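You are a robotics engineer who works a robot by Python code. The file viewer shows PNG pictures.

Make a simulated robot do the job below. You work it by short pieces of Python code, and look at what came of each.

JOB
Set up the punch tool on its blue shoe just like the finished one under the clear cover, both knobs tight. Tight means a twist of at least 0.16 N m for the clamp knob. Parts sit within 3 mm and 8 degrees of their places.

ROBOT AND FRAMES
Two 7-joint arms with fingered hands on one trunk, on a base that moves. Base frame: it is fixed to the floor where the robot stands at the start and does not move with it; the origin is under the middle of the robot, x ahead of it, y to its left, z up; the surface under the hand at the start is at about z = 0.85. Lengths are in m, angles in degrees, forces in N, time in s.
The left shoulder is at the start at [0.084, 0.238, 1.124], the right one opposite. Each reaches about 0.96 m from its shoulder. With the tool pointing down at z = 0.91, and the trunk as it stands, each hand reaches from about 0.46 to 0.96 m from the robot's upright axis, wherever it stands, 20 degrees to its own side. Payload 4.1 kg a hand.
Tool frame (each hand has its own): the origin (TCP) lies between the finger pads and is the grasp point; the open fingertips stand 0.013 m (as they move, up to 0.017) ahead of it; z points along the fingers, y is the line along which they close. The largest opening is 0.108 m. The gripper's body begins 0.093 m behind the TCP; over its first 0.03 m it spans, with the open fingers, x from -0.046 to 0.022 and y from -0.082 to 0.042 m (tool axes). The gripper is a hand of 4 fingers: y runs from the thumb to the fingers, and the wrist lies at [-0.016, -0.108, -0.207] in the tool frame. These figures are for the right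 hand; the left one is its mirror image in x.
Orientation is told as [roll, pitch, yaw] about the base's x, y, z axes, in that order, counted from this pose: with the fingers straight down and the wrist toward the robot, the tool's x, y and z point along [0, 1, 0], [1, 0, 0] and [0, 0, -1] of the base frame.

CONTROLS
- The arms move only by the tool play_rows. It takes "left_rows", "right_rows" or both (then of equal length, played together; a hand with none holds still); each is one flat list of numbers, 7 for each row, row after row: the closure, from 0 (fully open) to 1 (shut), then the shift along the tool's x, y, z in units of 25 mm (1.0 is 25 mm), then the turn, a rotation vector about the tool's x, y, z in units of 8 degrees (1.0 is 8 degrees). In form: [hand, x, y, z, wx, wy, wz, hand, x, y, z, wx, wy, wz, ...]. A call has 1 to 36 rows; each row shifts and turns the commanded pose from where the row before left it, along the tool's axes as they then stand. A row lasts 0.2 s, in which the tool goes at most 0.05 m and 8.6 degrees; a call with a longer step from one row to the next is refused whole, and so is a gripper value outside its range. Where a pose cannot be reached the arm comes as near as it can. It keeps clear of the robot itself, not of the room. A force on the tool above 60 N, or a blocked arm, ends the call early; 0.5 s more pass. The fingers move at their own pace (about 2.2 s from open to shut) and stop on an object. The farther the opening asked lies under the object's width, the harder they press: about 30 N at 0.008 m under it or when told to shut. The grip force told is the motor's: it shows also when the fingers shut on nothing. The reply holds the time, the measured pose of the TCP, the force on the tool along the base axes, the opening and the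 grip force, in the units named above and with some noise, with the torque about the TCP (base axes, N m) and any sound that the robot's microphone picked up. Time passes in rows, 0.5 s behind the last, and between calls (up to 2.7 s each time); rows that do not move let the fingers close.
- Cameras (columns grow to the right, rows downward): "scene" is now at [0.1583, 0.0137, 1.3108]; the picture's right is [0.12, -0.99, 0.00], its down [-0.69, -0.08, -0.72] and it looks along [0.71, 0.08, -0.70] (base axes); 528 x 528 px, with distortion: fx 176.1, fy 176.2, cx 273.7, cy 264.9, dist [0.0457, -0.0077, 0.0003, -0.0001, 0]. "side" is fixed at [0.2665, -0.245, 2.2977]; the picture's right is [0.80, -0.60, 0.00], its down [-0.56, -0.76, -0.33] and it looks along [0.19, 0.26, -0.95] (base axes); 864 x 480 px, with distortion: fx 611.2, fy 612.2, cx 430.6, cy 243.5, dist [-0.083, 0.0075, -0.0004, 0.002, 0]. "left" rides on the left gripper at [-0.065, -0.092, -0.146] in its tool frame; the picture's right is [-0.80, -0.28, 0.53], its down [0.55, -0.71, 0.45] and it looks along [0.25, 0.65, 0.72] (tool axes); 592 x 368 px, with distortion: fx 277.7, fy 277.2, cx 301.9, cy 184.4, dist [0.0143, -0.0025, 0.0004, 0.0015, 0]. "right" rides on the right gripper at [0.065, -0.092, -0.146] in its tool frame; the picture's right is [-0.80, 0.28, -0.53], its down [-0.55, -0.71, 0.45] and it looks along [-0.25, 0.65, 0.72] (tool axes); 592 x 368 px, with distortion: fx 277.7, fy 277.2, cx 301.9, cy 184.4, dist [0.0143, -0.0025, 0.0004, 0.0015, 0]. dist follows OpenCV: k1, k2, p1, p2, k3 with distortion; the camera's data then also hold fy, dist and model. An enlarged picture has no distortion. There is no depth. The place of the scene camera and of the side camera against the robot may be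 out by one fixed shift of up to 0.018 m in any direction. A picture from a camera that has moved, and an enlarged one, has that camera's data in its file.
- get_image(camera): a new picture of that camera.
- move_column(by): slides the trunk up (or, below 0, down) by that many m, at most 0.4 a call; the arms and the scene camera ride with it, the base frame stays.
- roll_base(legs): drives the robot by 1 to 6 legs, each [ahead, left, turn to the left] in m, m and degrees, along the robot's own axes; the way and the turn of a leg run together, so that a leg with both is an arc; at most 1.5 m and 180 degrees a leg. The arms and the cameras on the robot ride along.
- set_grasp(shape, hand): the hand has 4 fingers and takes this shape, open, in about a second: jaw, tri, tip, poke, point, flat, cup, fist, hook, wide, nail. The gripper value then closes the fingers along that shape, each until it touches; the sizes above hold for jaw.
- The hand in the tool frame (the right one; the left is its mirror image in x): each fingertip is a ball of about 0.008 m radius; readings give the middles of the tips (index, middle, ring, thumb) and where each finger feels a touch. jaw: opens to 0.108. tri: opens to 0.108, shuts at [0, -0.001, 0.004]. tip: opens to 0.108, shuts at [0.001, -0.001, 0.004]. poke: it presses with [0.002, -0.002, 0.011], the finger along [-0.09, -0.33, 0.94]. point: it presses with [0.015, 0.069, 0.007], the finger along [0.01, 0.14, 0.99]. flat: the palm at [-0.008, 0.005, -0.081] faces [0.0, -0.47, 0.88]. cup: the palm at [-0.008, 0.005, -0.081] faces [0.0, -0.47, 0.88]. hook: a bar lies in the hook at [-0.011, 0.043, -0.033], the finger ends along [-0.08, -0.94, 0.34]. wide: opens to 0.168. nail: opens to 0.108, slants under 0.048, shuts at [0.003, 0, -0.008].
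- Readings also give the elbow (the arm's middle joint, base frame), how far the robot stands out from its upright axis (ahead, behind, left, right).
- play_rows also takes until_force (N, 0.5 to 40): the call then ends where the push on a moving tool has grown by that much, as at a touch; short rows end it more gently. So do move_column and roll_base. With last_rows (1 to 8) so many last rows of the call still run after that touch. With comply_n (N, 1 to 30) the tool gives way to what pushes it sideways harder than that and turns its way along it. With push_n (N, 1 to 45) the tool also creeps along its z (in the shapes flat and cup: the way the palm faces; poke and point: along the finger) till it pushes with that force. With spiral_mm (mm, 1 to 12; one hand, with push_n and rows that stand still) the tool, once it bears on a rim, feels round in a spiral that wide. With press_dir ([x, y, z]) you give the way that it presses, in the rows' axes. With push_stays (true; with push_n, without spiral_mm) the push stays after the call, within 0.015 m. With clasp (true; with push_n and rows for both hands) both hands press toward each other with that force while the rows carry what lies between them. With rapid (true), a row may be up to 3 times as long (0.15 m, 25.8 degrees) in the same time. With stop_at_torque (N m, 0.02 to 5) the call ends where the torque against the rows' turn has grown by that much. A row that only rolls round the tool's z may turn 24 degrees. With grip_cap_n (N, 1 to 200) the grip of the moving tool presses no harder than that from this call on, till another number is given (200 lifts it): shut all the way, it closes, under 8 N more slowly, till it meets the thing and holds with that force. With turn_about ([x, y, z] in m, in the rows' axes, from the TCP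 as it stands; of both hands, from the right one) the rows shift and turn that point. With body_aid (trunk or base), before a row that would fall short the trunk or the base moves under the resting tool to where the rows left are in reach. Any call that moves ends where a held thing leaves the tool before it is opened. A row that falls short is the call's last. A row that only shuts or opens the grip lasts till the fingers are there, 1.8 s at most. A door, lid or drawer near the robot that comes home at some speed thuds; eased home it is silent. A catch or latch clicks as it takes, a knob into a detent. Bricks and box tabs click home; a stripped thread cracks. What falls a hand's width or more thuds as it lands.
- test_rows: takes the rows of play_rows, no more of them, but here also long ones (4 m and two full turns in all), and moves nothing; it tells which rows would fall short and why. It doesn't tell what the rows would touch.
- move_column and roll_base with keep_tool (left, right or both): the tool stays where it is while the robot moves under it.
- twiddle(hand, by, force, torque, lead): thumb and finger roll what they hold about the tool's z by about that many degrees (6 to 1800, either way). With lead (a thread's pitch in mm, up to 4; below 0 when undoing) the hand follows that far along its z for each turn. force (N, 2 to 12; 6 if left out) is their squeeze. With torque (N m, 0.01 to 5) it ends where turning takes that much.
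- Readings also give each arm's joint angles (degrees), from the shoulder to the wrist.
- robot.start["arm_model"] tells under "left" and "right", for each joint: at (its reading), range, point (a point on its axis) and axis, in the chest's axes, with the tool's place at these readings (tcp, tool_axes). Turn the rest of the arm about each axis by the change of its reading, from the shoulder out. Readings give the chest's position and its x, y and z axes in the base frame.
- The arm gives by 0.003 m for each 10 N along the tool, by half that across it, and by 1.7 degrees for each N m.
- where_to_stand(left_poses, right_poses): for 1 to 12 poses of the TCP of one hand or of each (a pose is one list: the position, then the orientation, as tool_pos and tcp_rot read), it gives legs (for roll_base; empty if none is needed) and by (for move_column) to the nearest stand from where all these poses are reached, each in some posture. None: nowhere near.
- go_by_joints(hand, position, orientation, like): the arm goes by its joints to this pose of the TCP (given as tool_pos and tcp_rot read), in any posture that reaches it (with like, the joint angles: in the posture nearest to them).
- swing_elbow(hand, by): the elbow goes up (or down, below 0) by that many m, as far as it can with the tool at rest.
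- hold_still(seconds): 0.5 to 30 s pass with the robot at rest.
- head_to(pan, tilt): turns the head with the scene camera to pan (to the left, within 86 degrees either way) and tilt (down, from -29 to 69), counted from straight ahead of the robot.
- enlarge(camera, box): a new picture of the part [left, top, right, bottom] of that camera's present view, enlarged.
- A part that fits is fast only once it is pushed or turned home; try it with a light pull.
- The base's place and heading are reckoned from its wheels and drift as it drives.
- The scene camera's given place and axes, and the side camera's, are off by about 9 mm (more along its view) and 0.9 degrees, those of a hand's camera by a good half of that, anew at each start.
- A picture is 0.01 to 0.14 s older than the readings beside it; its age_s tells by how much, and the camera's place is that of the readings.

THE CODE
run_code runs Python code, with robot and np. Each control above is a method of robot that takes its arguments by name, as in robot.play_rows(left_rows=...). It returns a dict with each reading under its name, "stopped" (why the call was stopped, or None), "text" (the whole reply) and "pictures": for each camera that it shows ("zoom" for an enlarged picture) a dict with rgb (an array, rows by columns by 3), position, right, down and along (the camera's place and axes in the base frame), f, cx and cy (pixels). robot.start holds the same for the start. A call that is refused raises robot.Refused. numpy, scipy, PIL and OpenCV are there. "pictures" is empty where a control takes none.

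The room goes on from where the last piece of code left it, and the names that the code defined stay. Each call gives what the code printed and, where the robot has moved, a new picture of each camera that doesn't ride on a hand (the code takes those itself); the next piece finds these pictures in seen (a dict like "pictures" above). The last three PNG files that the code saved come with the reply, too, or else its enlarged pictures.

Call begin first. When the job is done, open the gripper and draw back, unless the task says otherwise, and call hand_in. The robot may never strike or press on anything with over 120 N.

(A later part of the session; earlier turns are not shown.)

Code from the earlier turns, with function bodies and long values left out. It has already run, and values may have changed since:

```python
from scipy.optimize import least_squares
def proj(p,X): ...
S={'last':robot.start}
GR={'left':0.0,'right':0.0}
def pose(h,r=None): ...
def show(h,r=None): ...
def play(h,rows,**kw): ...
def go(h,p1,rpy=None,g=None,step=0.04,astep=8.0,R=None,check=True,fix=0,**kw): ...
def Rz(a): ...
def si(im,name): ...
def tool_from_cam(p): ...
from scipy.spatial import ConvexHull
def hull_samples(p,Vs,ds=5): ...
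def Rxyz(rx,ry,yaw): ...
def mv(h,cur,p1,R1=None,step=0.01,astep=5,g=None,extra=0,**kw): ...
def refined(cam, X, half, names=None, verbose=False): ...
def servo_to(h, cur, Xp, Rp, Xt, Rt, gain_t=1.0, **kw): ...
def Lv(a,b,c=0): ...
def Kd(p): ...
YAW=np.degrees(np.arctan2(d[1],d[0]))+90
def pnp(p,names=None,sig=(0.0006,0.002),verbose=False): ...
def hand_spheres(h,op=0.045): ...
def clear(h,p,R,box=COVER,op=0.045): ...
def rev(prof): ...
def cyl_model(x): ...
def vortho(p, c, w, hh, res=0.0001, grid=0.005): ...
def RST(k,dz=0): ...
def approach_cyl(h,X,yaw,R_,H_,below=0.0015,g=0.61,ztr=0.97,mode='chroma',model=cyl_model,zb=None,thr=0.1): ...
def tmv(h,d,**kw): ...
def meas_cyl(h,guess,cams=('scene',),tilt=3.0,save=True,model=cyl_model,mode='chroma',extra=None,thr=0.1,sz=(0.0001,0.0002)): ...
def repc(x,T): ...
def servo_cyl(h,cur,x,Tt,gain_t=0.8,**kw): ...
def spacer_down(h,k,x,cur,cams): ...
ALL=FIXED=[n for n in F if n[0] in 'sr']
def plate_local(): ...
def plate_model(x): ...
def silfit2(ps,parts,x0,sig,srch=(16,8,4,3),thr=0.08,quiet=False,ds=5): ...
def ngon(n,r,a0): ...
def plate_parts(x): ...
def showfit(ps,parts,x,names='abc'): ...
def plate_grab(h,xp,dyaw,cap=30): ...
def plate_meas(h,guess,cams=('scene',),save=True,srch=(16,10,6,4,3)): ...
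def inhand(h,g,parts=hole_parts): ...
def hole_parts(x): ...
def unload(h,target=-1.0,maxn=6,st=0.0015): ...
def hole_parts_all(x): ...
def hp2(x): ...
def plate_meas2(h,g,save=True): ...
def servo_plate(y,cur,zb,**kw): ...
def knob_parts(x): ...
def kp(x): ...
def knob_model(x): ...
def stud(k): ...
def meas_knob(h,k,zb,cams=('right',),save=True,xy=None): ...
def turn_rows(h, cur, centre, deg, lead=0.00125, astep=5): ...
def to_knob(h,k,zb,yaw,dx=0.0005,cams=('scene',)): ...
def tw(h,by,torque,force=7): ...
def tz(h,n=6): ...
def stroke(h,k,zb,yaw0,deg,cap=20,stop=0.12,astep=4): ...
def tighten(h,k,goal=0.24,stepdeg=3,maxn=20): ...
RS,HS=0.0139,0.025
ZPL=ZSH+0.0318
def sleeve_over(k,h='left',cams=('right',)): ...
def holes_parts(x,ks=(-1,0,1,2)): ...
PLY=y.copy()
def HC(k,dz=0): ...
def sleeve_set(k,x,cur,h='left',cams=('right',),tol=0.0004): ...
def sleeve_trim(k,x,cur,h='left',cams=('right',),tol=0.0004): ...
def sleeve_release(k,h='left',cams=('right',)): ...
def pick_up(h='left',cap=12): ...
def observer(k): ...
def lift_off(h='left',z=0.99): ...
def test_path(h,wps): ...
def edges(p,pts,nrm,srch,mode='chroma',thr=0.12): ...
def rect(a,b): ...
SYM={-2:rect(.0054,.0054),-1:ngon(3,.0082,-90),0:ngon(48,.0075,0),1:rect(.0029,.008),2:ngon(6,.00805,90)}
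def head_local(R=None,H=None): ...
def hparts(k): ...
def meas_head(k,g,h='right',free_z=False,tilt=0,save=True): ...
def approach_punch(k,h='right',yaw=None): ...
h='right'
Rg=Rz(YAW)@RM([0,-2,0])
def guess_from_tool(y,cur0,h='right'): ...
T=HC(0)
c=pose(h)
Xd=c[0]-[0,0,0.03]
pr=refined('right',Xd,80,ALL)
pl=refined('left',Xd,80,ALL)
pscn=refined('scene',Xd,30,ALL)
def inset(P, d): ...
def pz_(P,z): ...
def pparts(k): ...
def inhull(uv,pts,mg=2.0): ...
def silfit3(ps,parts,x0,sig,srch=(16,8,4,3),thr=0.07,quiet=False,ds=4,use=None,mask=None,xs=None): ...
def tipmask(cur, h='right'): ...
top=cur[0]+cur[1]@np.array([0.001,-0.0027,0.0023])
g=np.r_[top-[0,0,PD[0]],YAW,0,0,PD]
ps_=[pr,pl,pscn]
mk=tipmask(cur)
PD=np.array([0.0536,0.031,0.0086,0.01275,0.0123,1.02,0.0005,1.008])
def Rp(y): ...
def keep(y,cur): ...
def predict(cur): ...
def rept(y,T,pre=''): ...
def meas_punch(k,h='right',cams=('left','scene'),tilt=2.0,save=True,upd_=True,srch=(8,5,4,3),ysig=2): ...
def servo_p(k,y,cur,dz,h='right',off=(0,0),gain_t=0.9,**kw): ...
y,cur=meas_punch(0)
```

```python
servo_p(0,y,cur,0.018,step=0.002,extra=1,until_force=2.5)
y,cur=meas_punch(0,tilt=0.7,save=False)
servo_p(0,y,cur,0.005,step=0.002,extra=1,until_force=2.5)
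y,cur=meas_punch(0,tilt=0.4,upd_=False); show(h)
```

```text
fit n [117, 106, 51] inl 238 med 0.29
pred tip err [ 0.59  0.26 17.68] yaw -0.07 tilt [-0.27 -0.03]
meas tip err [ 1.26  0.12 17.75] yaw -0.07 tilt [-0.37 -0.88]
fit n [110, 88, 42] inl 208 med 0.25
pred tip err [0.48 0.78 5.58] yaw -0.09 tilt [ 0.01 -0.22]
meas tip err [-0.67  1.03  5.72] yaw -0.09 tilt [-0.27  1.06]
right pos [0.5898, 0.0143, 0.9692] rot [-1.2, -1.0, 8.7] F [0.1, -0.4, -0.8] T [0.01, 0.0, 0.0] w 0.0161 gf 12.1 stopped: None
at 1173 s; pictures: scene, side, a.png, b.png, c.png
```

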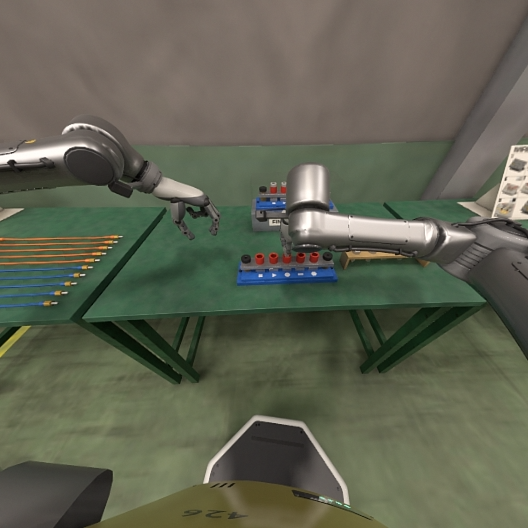

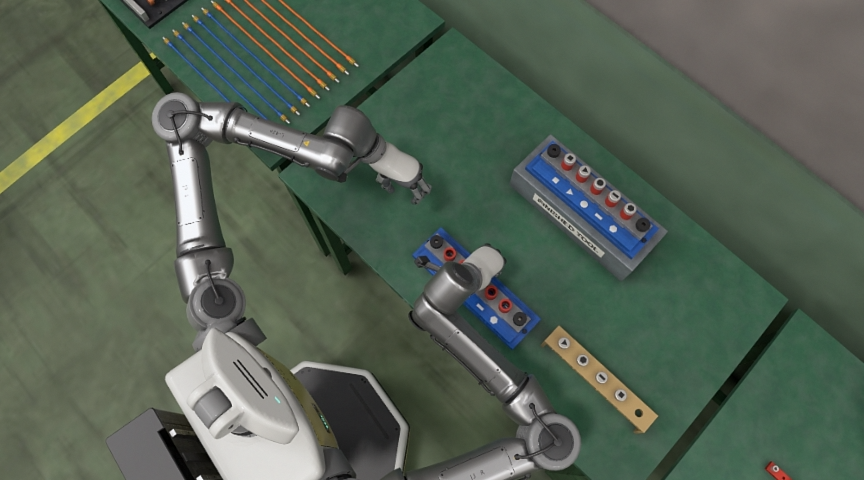

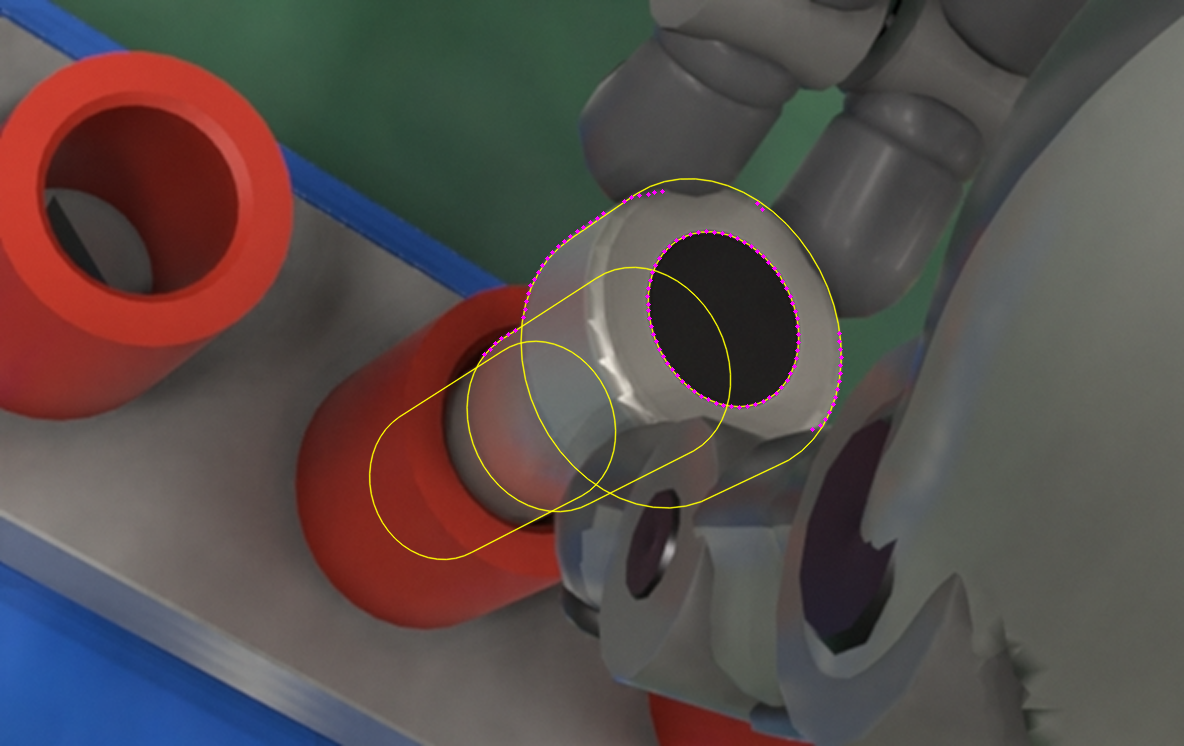

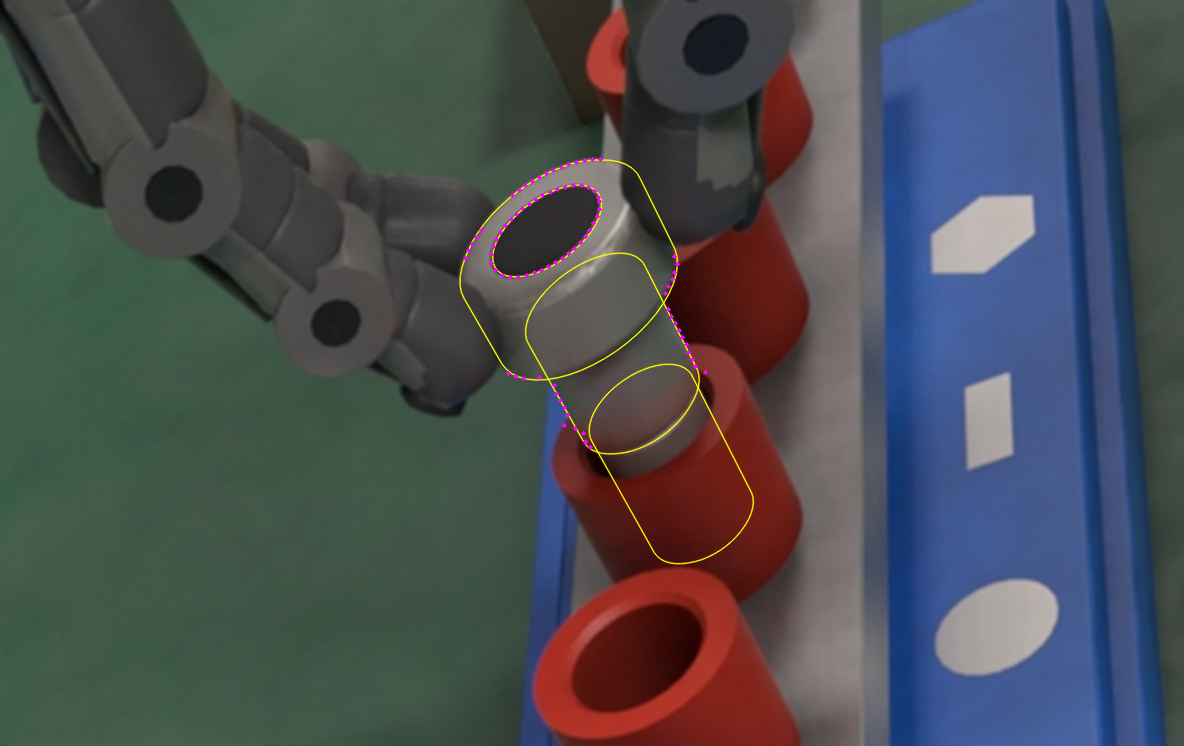

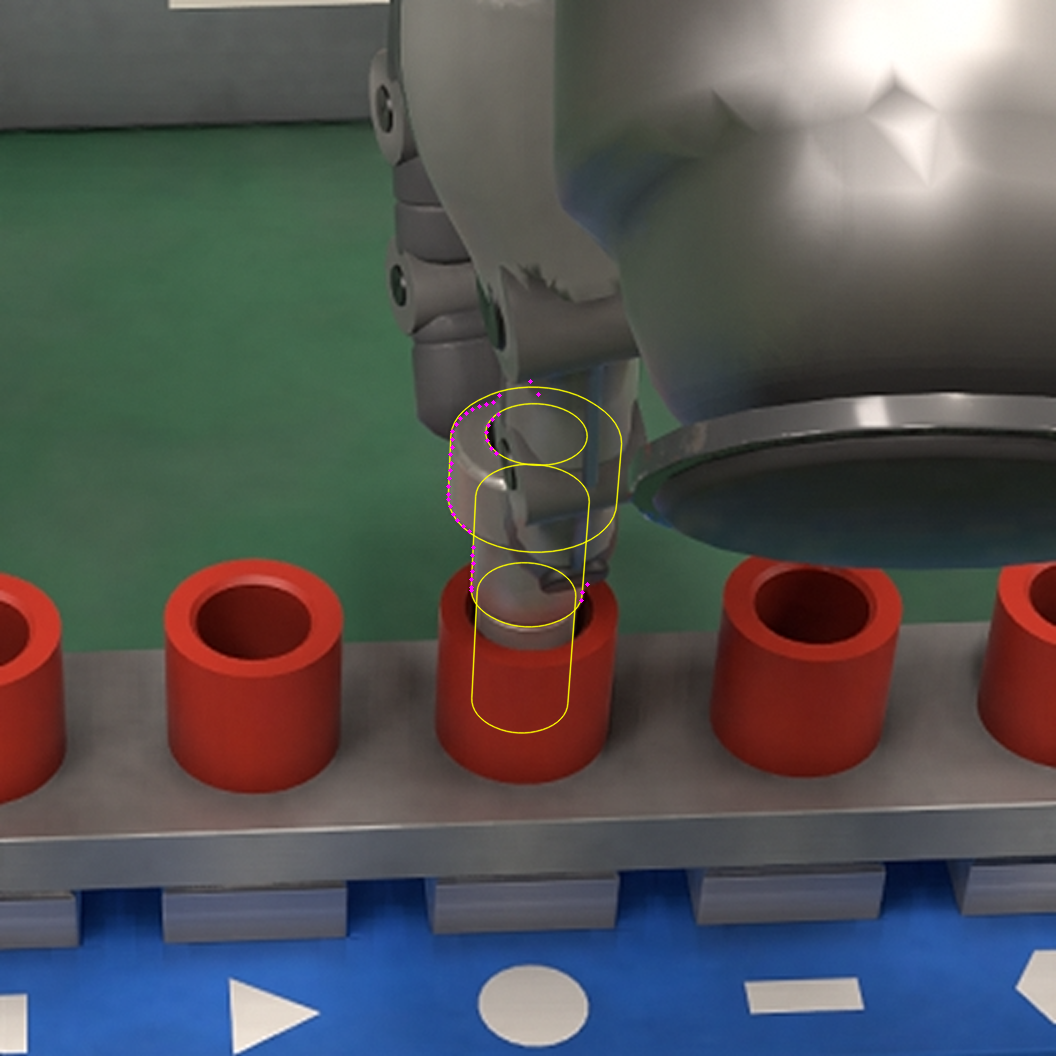

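```python
g=predict(cur); top=g[:3]+Rp(g)@[0,0,PD[0]]; g[4]+=0.05; g[5]+=0.82; g[:3]=top-Rp(g)@[0,0,PD[0]]; keep(g,cur)
y,cur=meas_punch(0,tilt=0,upd_=False,save=False)
def centre(k,y,cur,dz=0.002,tol=0.0002,n=5,**kw):
    for i in range(n):
        e=y[:3]-HC(k)
        if np.linalg.norm(e[:2])<tol and abs(e[2]-dz)<0.001 and (k==0 or abs(y[3]-PLY[3])<0.4): break
        servo_p(k,y,cur,dz,gain_t=0.7 if i==0 else 0,step=0.001,extra=1,until_force=2.5)
        y,cur=meas_punch(k,tilt=0,upd_=False,save=False,**kw)
    return y,cur
y,cur=centre(0,y,cur)
```

```text
fit n [111, 88, 42] inl 195 med 0.37
pred tip err [-0.27  0.94  5.58] yaw -0.09 tilt [0.06 0.6 ]
meas tip err [-0.2   1.24  5.71] yaw -0.09 tilt [0.06 0.6 ]
fit n [98, 80, 34] inl 170 med 0.42
pred tip err [-0.5  -0.96  2.63] yaw -0.09 tilt [0.02 0.21]
meas tip err [-0.68 -1.22  2.47] yaw -0.09 tilt [0.02 0.21]
fit n [100, 76, 34] inl 173 med 0.42
pred tip err [ 0.32 -0.54  1.69] yaw -0.07 tilt [0.12 0.14]
meas tip err [ 0.25 -0.72  1.64] yaw -0.07 tilt [0.12 0.14]
fit n [108, 80, 37] inl 199 med 0.32
pred tip err [-0.44  0.51  1.45] yaw -0.06 tilt [0.1  0.19]
meas tip err [-0.37  0.51  1.43] yaw -0.06 tilt [0.1  0.19]
fit n [105, 80, 37] inl 180 med 0.36
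pred tip err [-0.14  0.33  2.2 ] yaw -0.06 tilt [0.12 0.19]
meas tip err [0.08 0.24 1.9 ] yaw -0.06 tilt [0.12 0.19]
fit n [106, 80, 37] inl 190 med 0.37
pred tip err [-0.18  0.35  2.15] yaw -0.06 tilt [0.11 0.18]
meas tip err [-0.    0.27  1.94] yaw -0.06 tilt [0.11 0.18]
at 1179 s; pictures: scene, side, 2055_zoom.png, 2056_zoom.png, 2058_zoom.png
```

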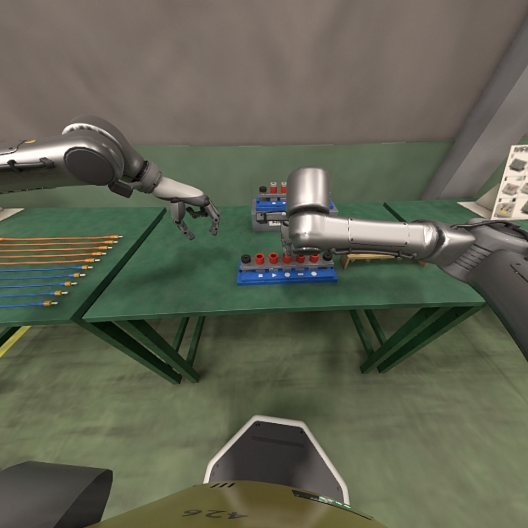

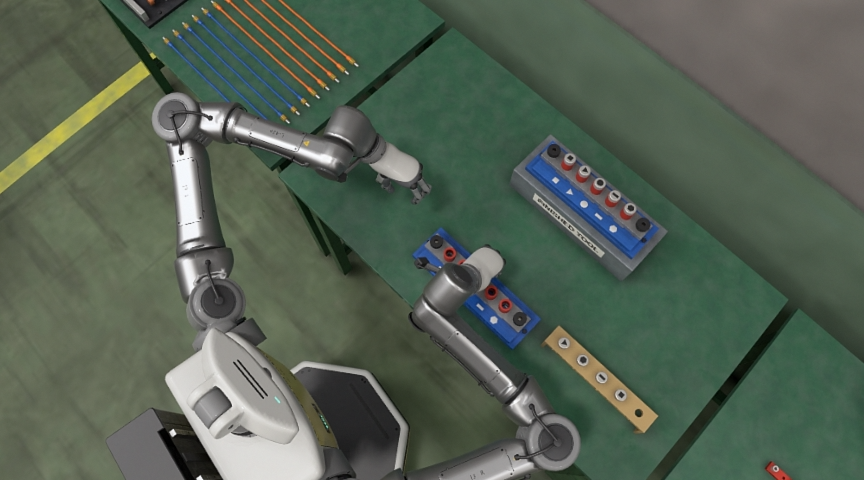

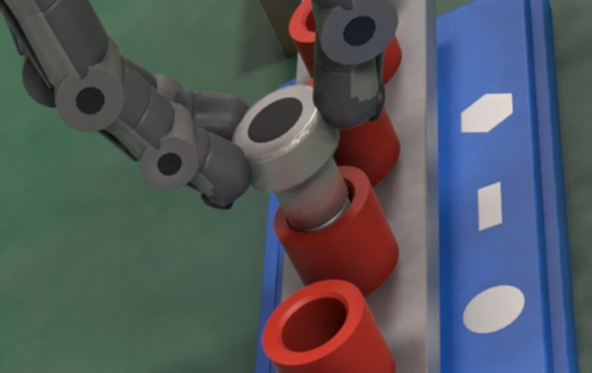

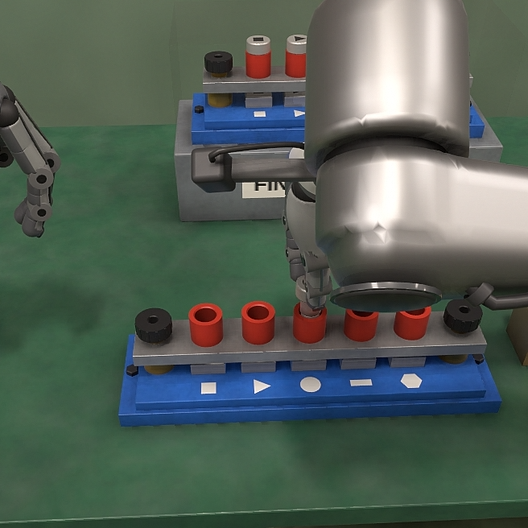

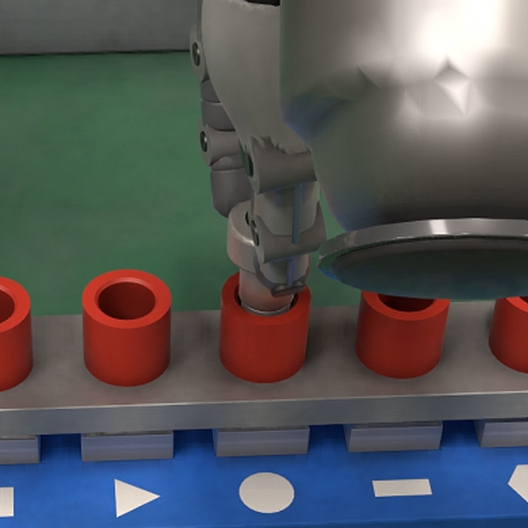

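```python
def feed(k,y,cur,to=-0.006,f=3,h='right',step=0.0008):
    r=mv(h,cur,cur[0]+[0,0,HC(k,to)[2]-y[2]],step=step,until_force=f); print('stopped' if r['stopped'] else 'free'); show(h)
    return meas_punch(k,tilt=0,upd_=False)
y,cur=feed(0,y,cur)
```

```text
stopped
right pos [0.59, 0.0137, 0.9639] rot [-1.2, -1.4, 8.7] F [0.1, -0.2, -1.6] T [0.0, 0.0, -0.02] w 0.0154 gf 11.9 stopped: stopped in row 6 (right hand): the force on the tool changed by as much as was asked; the commanded pose now lies on the row's line, as far along as the tool got
fit n [124, 84, 36] inl 194 med 0.37
pred tip err [0.54 0.02 0.54] yaw -0.07 tilt [0.1  0.21]
meas tip err [ 0.76 -0.19  0.58] yaw -0.07 tilt [0.1  0.21]
at 1180 s; pictures: scene, side, a.png, b.png, c.png
```

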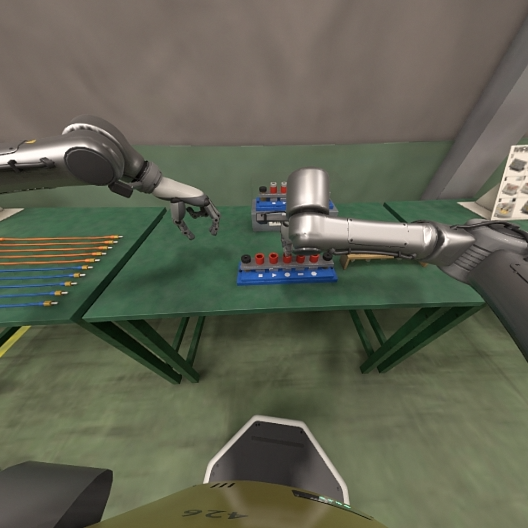

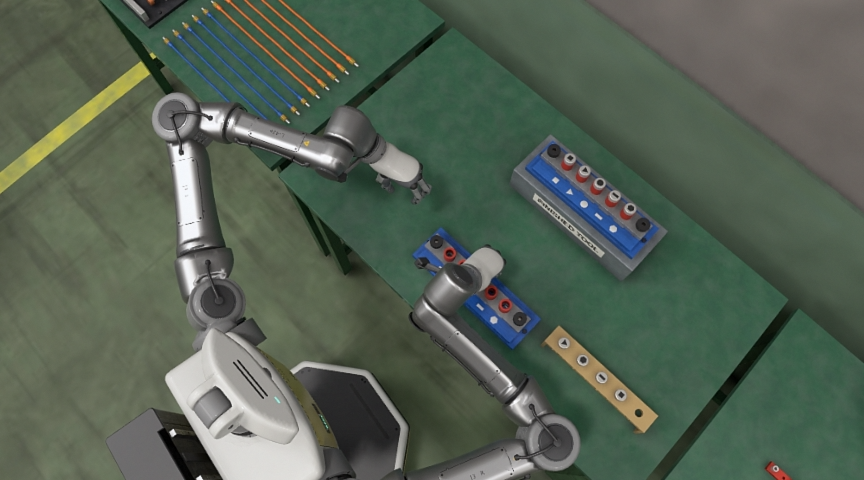

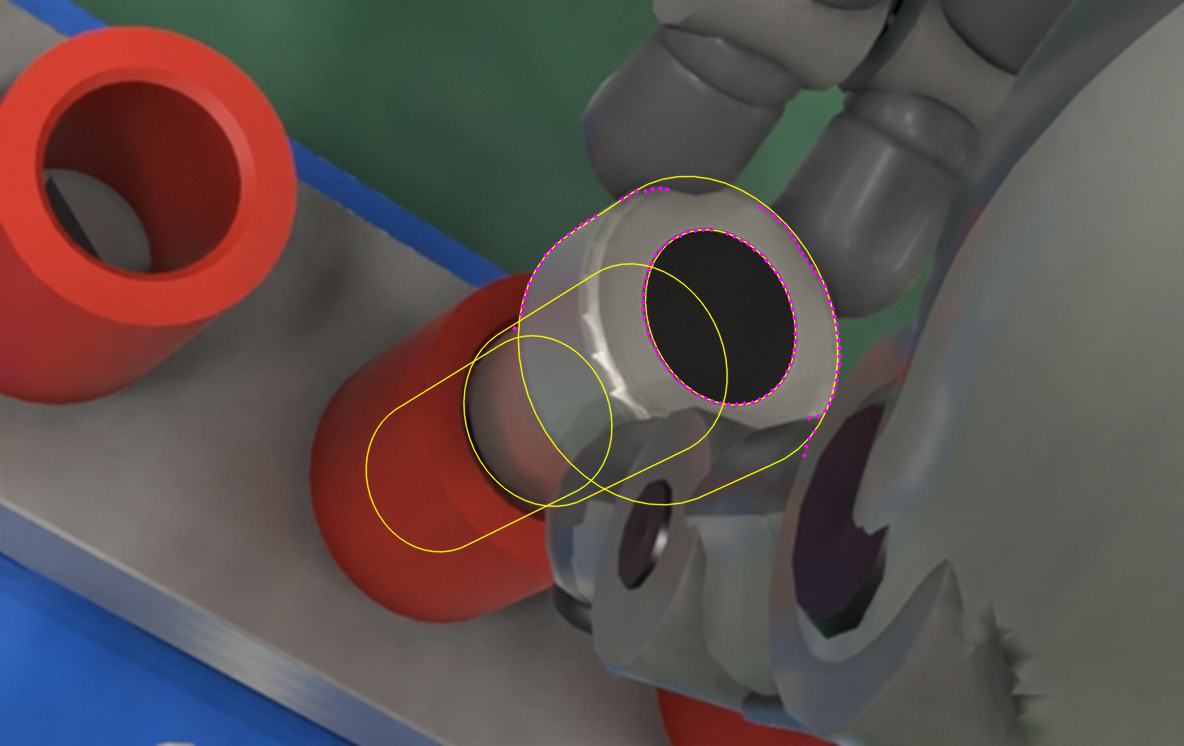

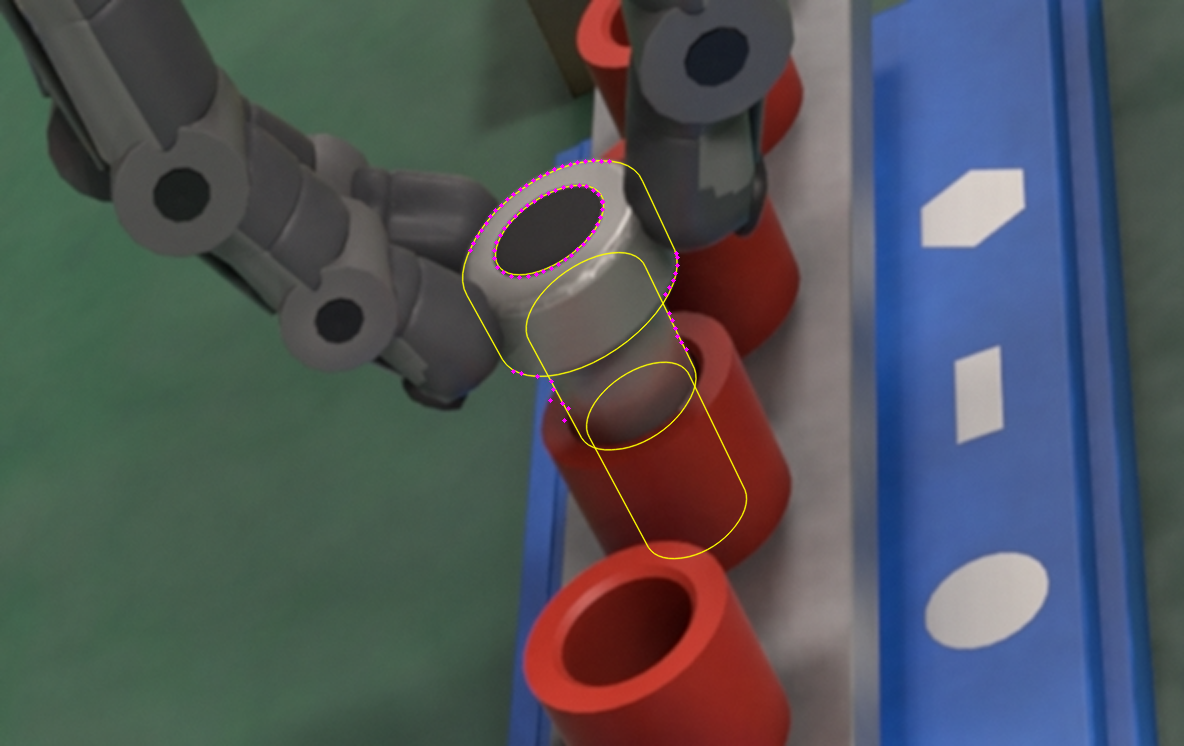

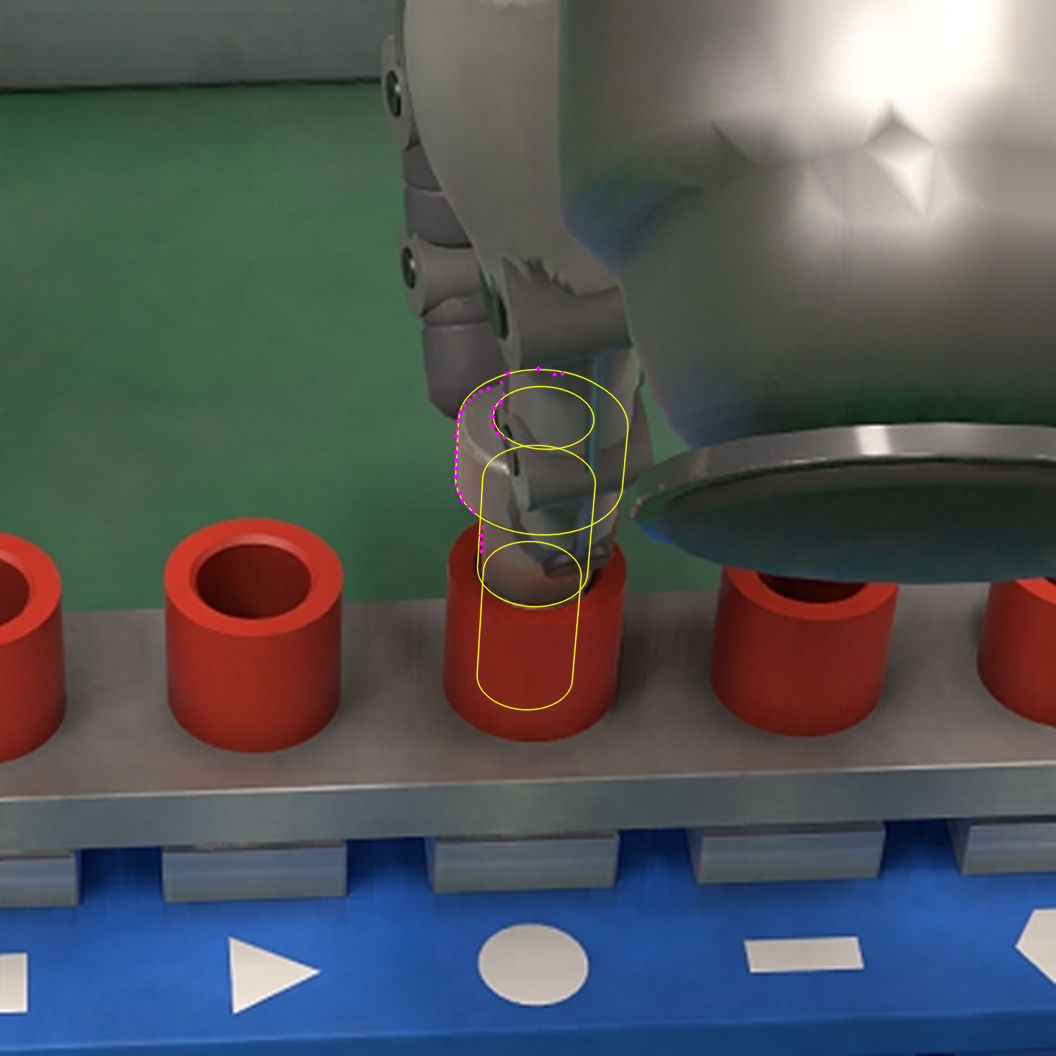

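```python
def slide_in(k,y,cur,push=2.0,h='right',extra_off=(0,0),n=4,still=2):
    d=HC(k)-y[:3]+Lv(extra_off[0],extra_off[1],0); d[2]=0
    dt=cur[1].T@d/0.025/n
    rows=[[GR[h],0,0,0,0,0,0]]*2+[[GR[h],*dt,0,0,0]]*n+[[GR[h],0,0,0,0,0,0]]*still
    r=play(h,rows,push_n=push,press_dir=[float(v) for v in cur[1].T@[0,0,-1.]]); print(r['stopped']); show(h)
    return meas_punch(k,tilt=0,upd_=False)
y,cur=slide_in(0,y,cur)
```

```text
None
right pos [0.59, 0.0135, 0.9631] rot [-1.3, -1.5, 8.6] F [0.0, 0.0, 2.3] T [-0.03, 0.0, 0.01] w 0.0148 gf 12.0 stopped: None
fit n [125, 83, 37] inl 190 med 0.44
pred tip err [-0.13 -0.08  0.3 ] yaw -0.12 tilt [0.01 0.11]
meas tip err [ 0.15 -0.35  0.32] yaw -0.12 tilt [0.01 0.11]
at 1182 s; pictures: scene, side, a.png, b.png, c.png
```

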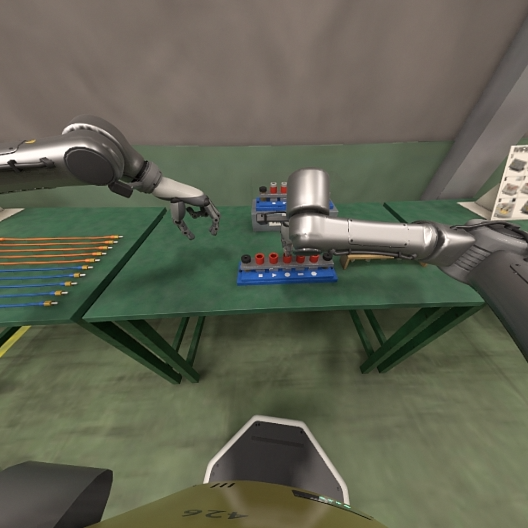

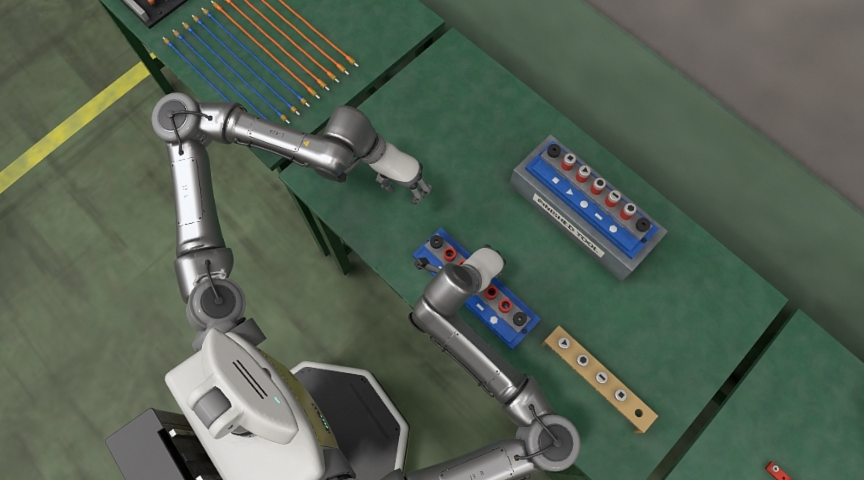

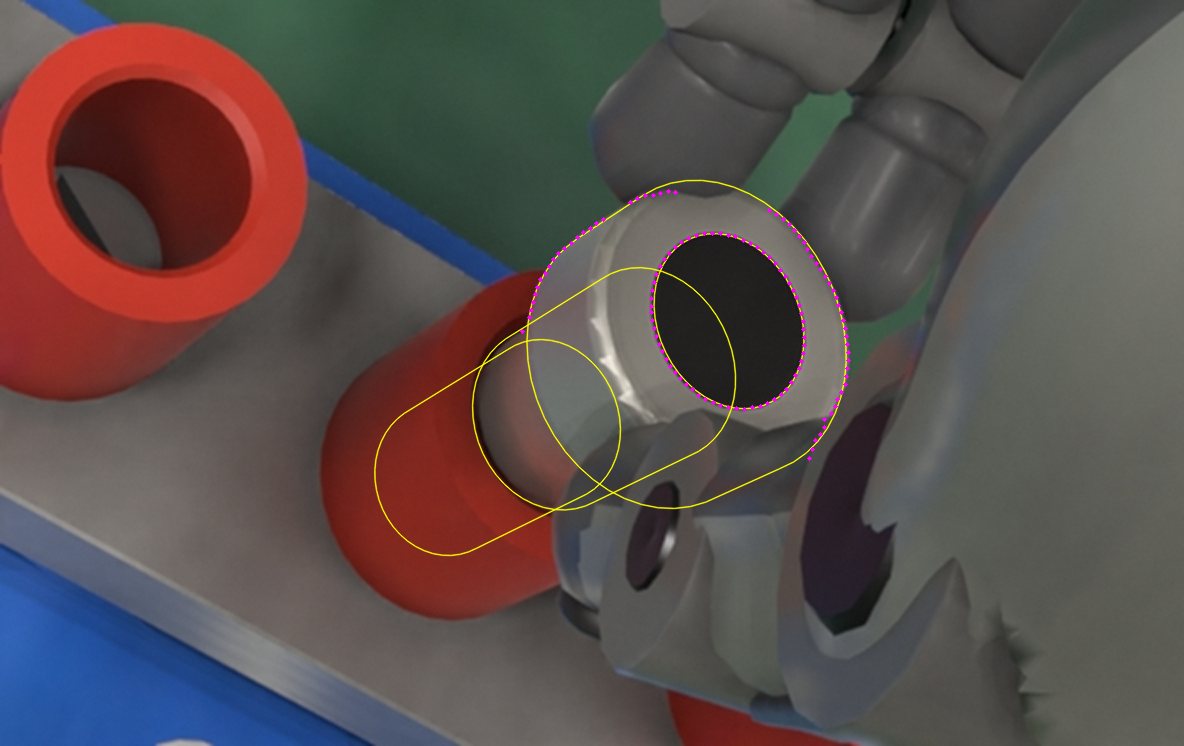

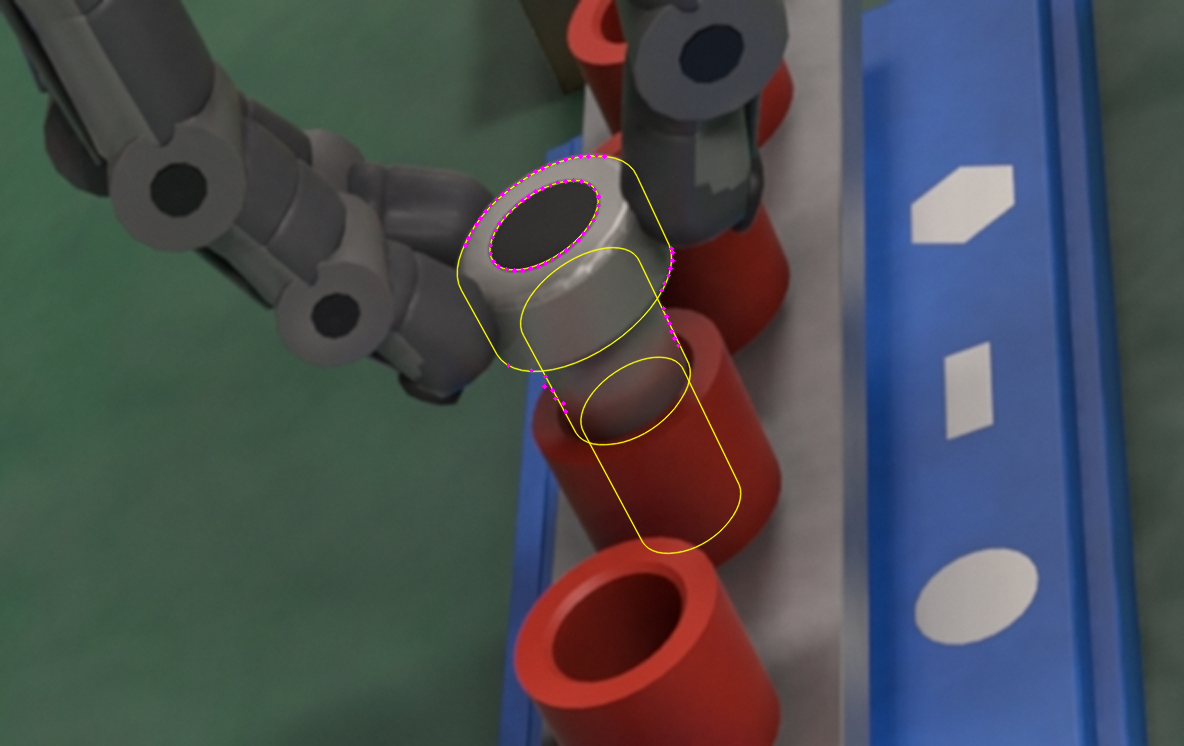

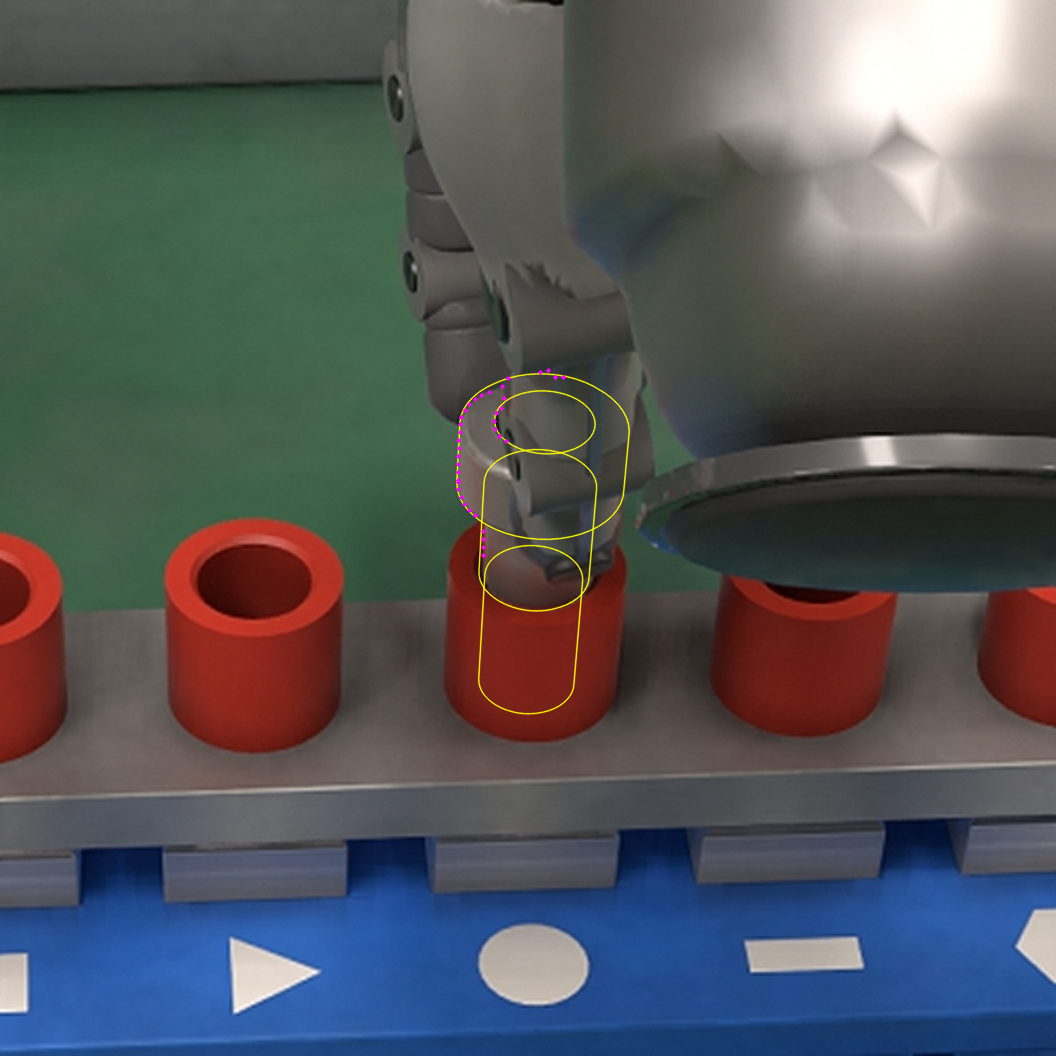

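```python
import io,contextlib
def quiet(f,*a,**k):
    with contextlib.redirect_stdout(io.StringIO()): return f(*a,**k)
def est(k,h='right',cams=('left','scene'),save=False):
    y,cur=quiet(meas_punch,k,h=h,cams=cams,tilt=0,upd_=False,save=save,srch=(6,4,3)); g=predict(cur)
    y=y.copy(); y[:3]=0.65*y[:3]+0.35*g[:3]; return y,cur
def Ev(k,y): return Rz(YAW).T@(y[:3]-HC(k))*1000
def glide(k,y,cur,off=(0,0),h='right',z0=0.0022,zrim=0.0004,gain=0.7,dyaw=0,log=None):
    # from z0 above the plate down in short steps, steering to the aim point; True if the tip is in
    tgt=HC(k)+Lv(off[0]/1000,off[1]/1000,0); tr=[]
    if y[2]<HC(k)[2]+z0-0.0005:
        mv(h,cur,cur[0]+[0,0,HC(k)[2]+z0-y[2]],step=0.002,extra=1); y,cur=est(k)
    for i in range(9):
        e=tgt-y[:3]; e[2]=0; zz=y[2]-HC(k)[2]; tr.append(Ev(k,y).round(2).tolist())
        if zz<-0.0008: print('IN',tr); return True,y,cur
        near=np.linalg.norm(e)<0.0003
        dz=-0.0007 if (near or zz>0.0013 or i>5) else -0.0001
        if zz<zrim+0.0005 and (near or i>5): dz=-0.0016
        a=(PLY[3]+dyaw-y[3]) if k else 0; a=0.8*a if abs(a)>0.3 else 0
        r=mv(h,cur,y[:3]+e*gain+[0,0,dz]+Rz(a)@(cur[0]-y[:3]),Rz(a)@cur[1],step=0.0008,extra=1,until_force=2.5)
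        y,cur=est(k); zz2=y[2]-HC(k)[2]; F=S['last'][h+'_contact_force'][2]
        if zz2>-0.0008 and (r['stopped'] or (dz<-0.001 and zz2>zrim-0.0005 and F>0.3)):
            tr.append(Ev(k,y).round(2).tolist()); print('rim',off,'F',F,'yaw',round(y[3]-PLY[3],2),tr[-3:]); 
            if log is not None: log.append(Ev(k,y))
            return False,y,cur
    print('undecided',tr[-3:]); return y[2]-HC(k)[2]<-0.0008,y,cur
LOG=[]
for off in [(0,0),(-0.4,0.2),(0,0.5),(-0.4,-0.3)]:
    ok,y,cur=glide(0,y,cur,off,log=LOG)
    if ok: break
show(h); y,cur=est(0,save=True); print(Ev(0,y))
```

```text
IN [[-0.66, -0.55, 0.83], [-0.03, 0.34, 1.47], [0.27, 0.19, 1.09], [0.26, 0.28, 0.99], [0.18, 0.3, 1.01], [0.25, 0.29, 0.95], [0.45, 0.16, -0.37], [0.31, 0.17, -1.72]]
right pos [0.5889, 0.0138, 0.9613] rot [-1.2, -1.4, 8.8] F [0.6, 0.4, -1.3] T [-0.02, 0.03, 0.0] w 0.015 gf 11.8 stopped: None
[ 0.3106  0.1702 -1.7215]
at 1190 s; pictures: scene, side, a.png, b.png, c.png
```

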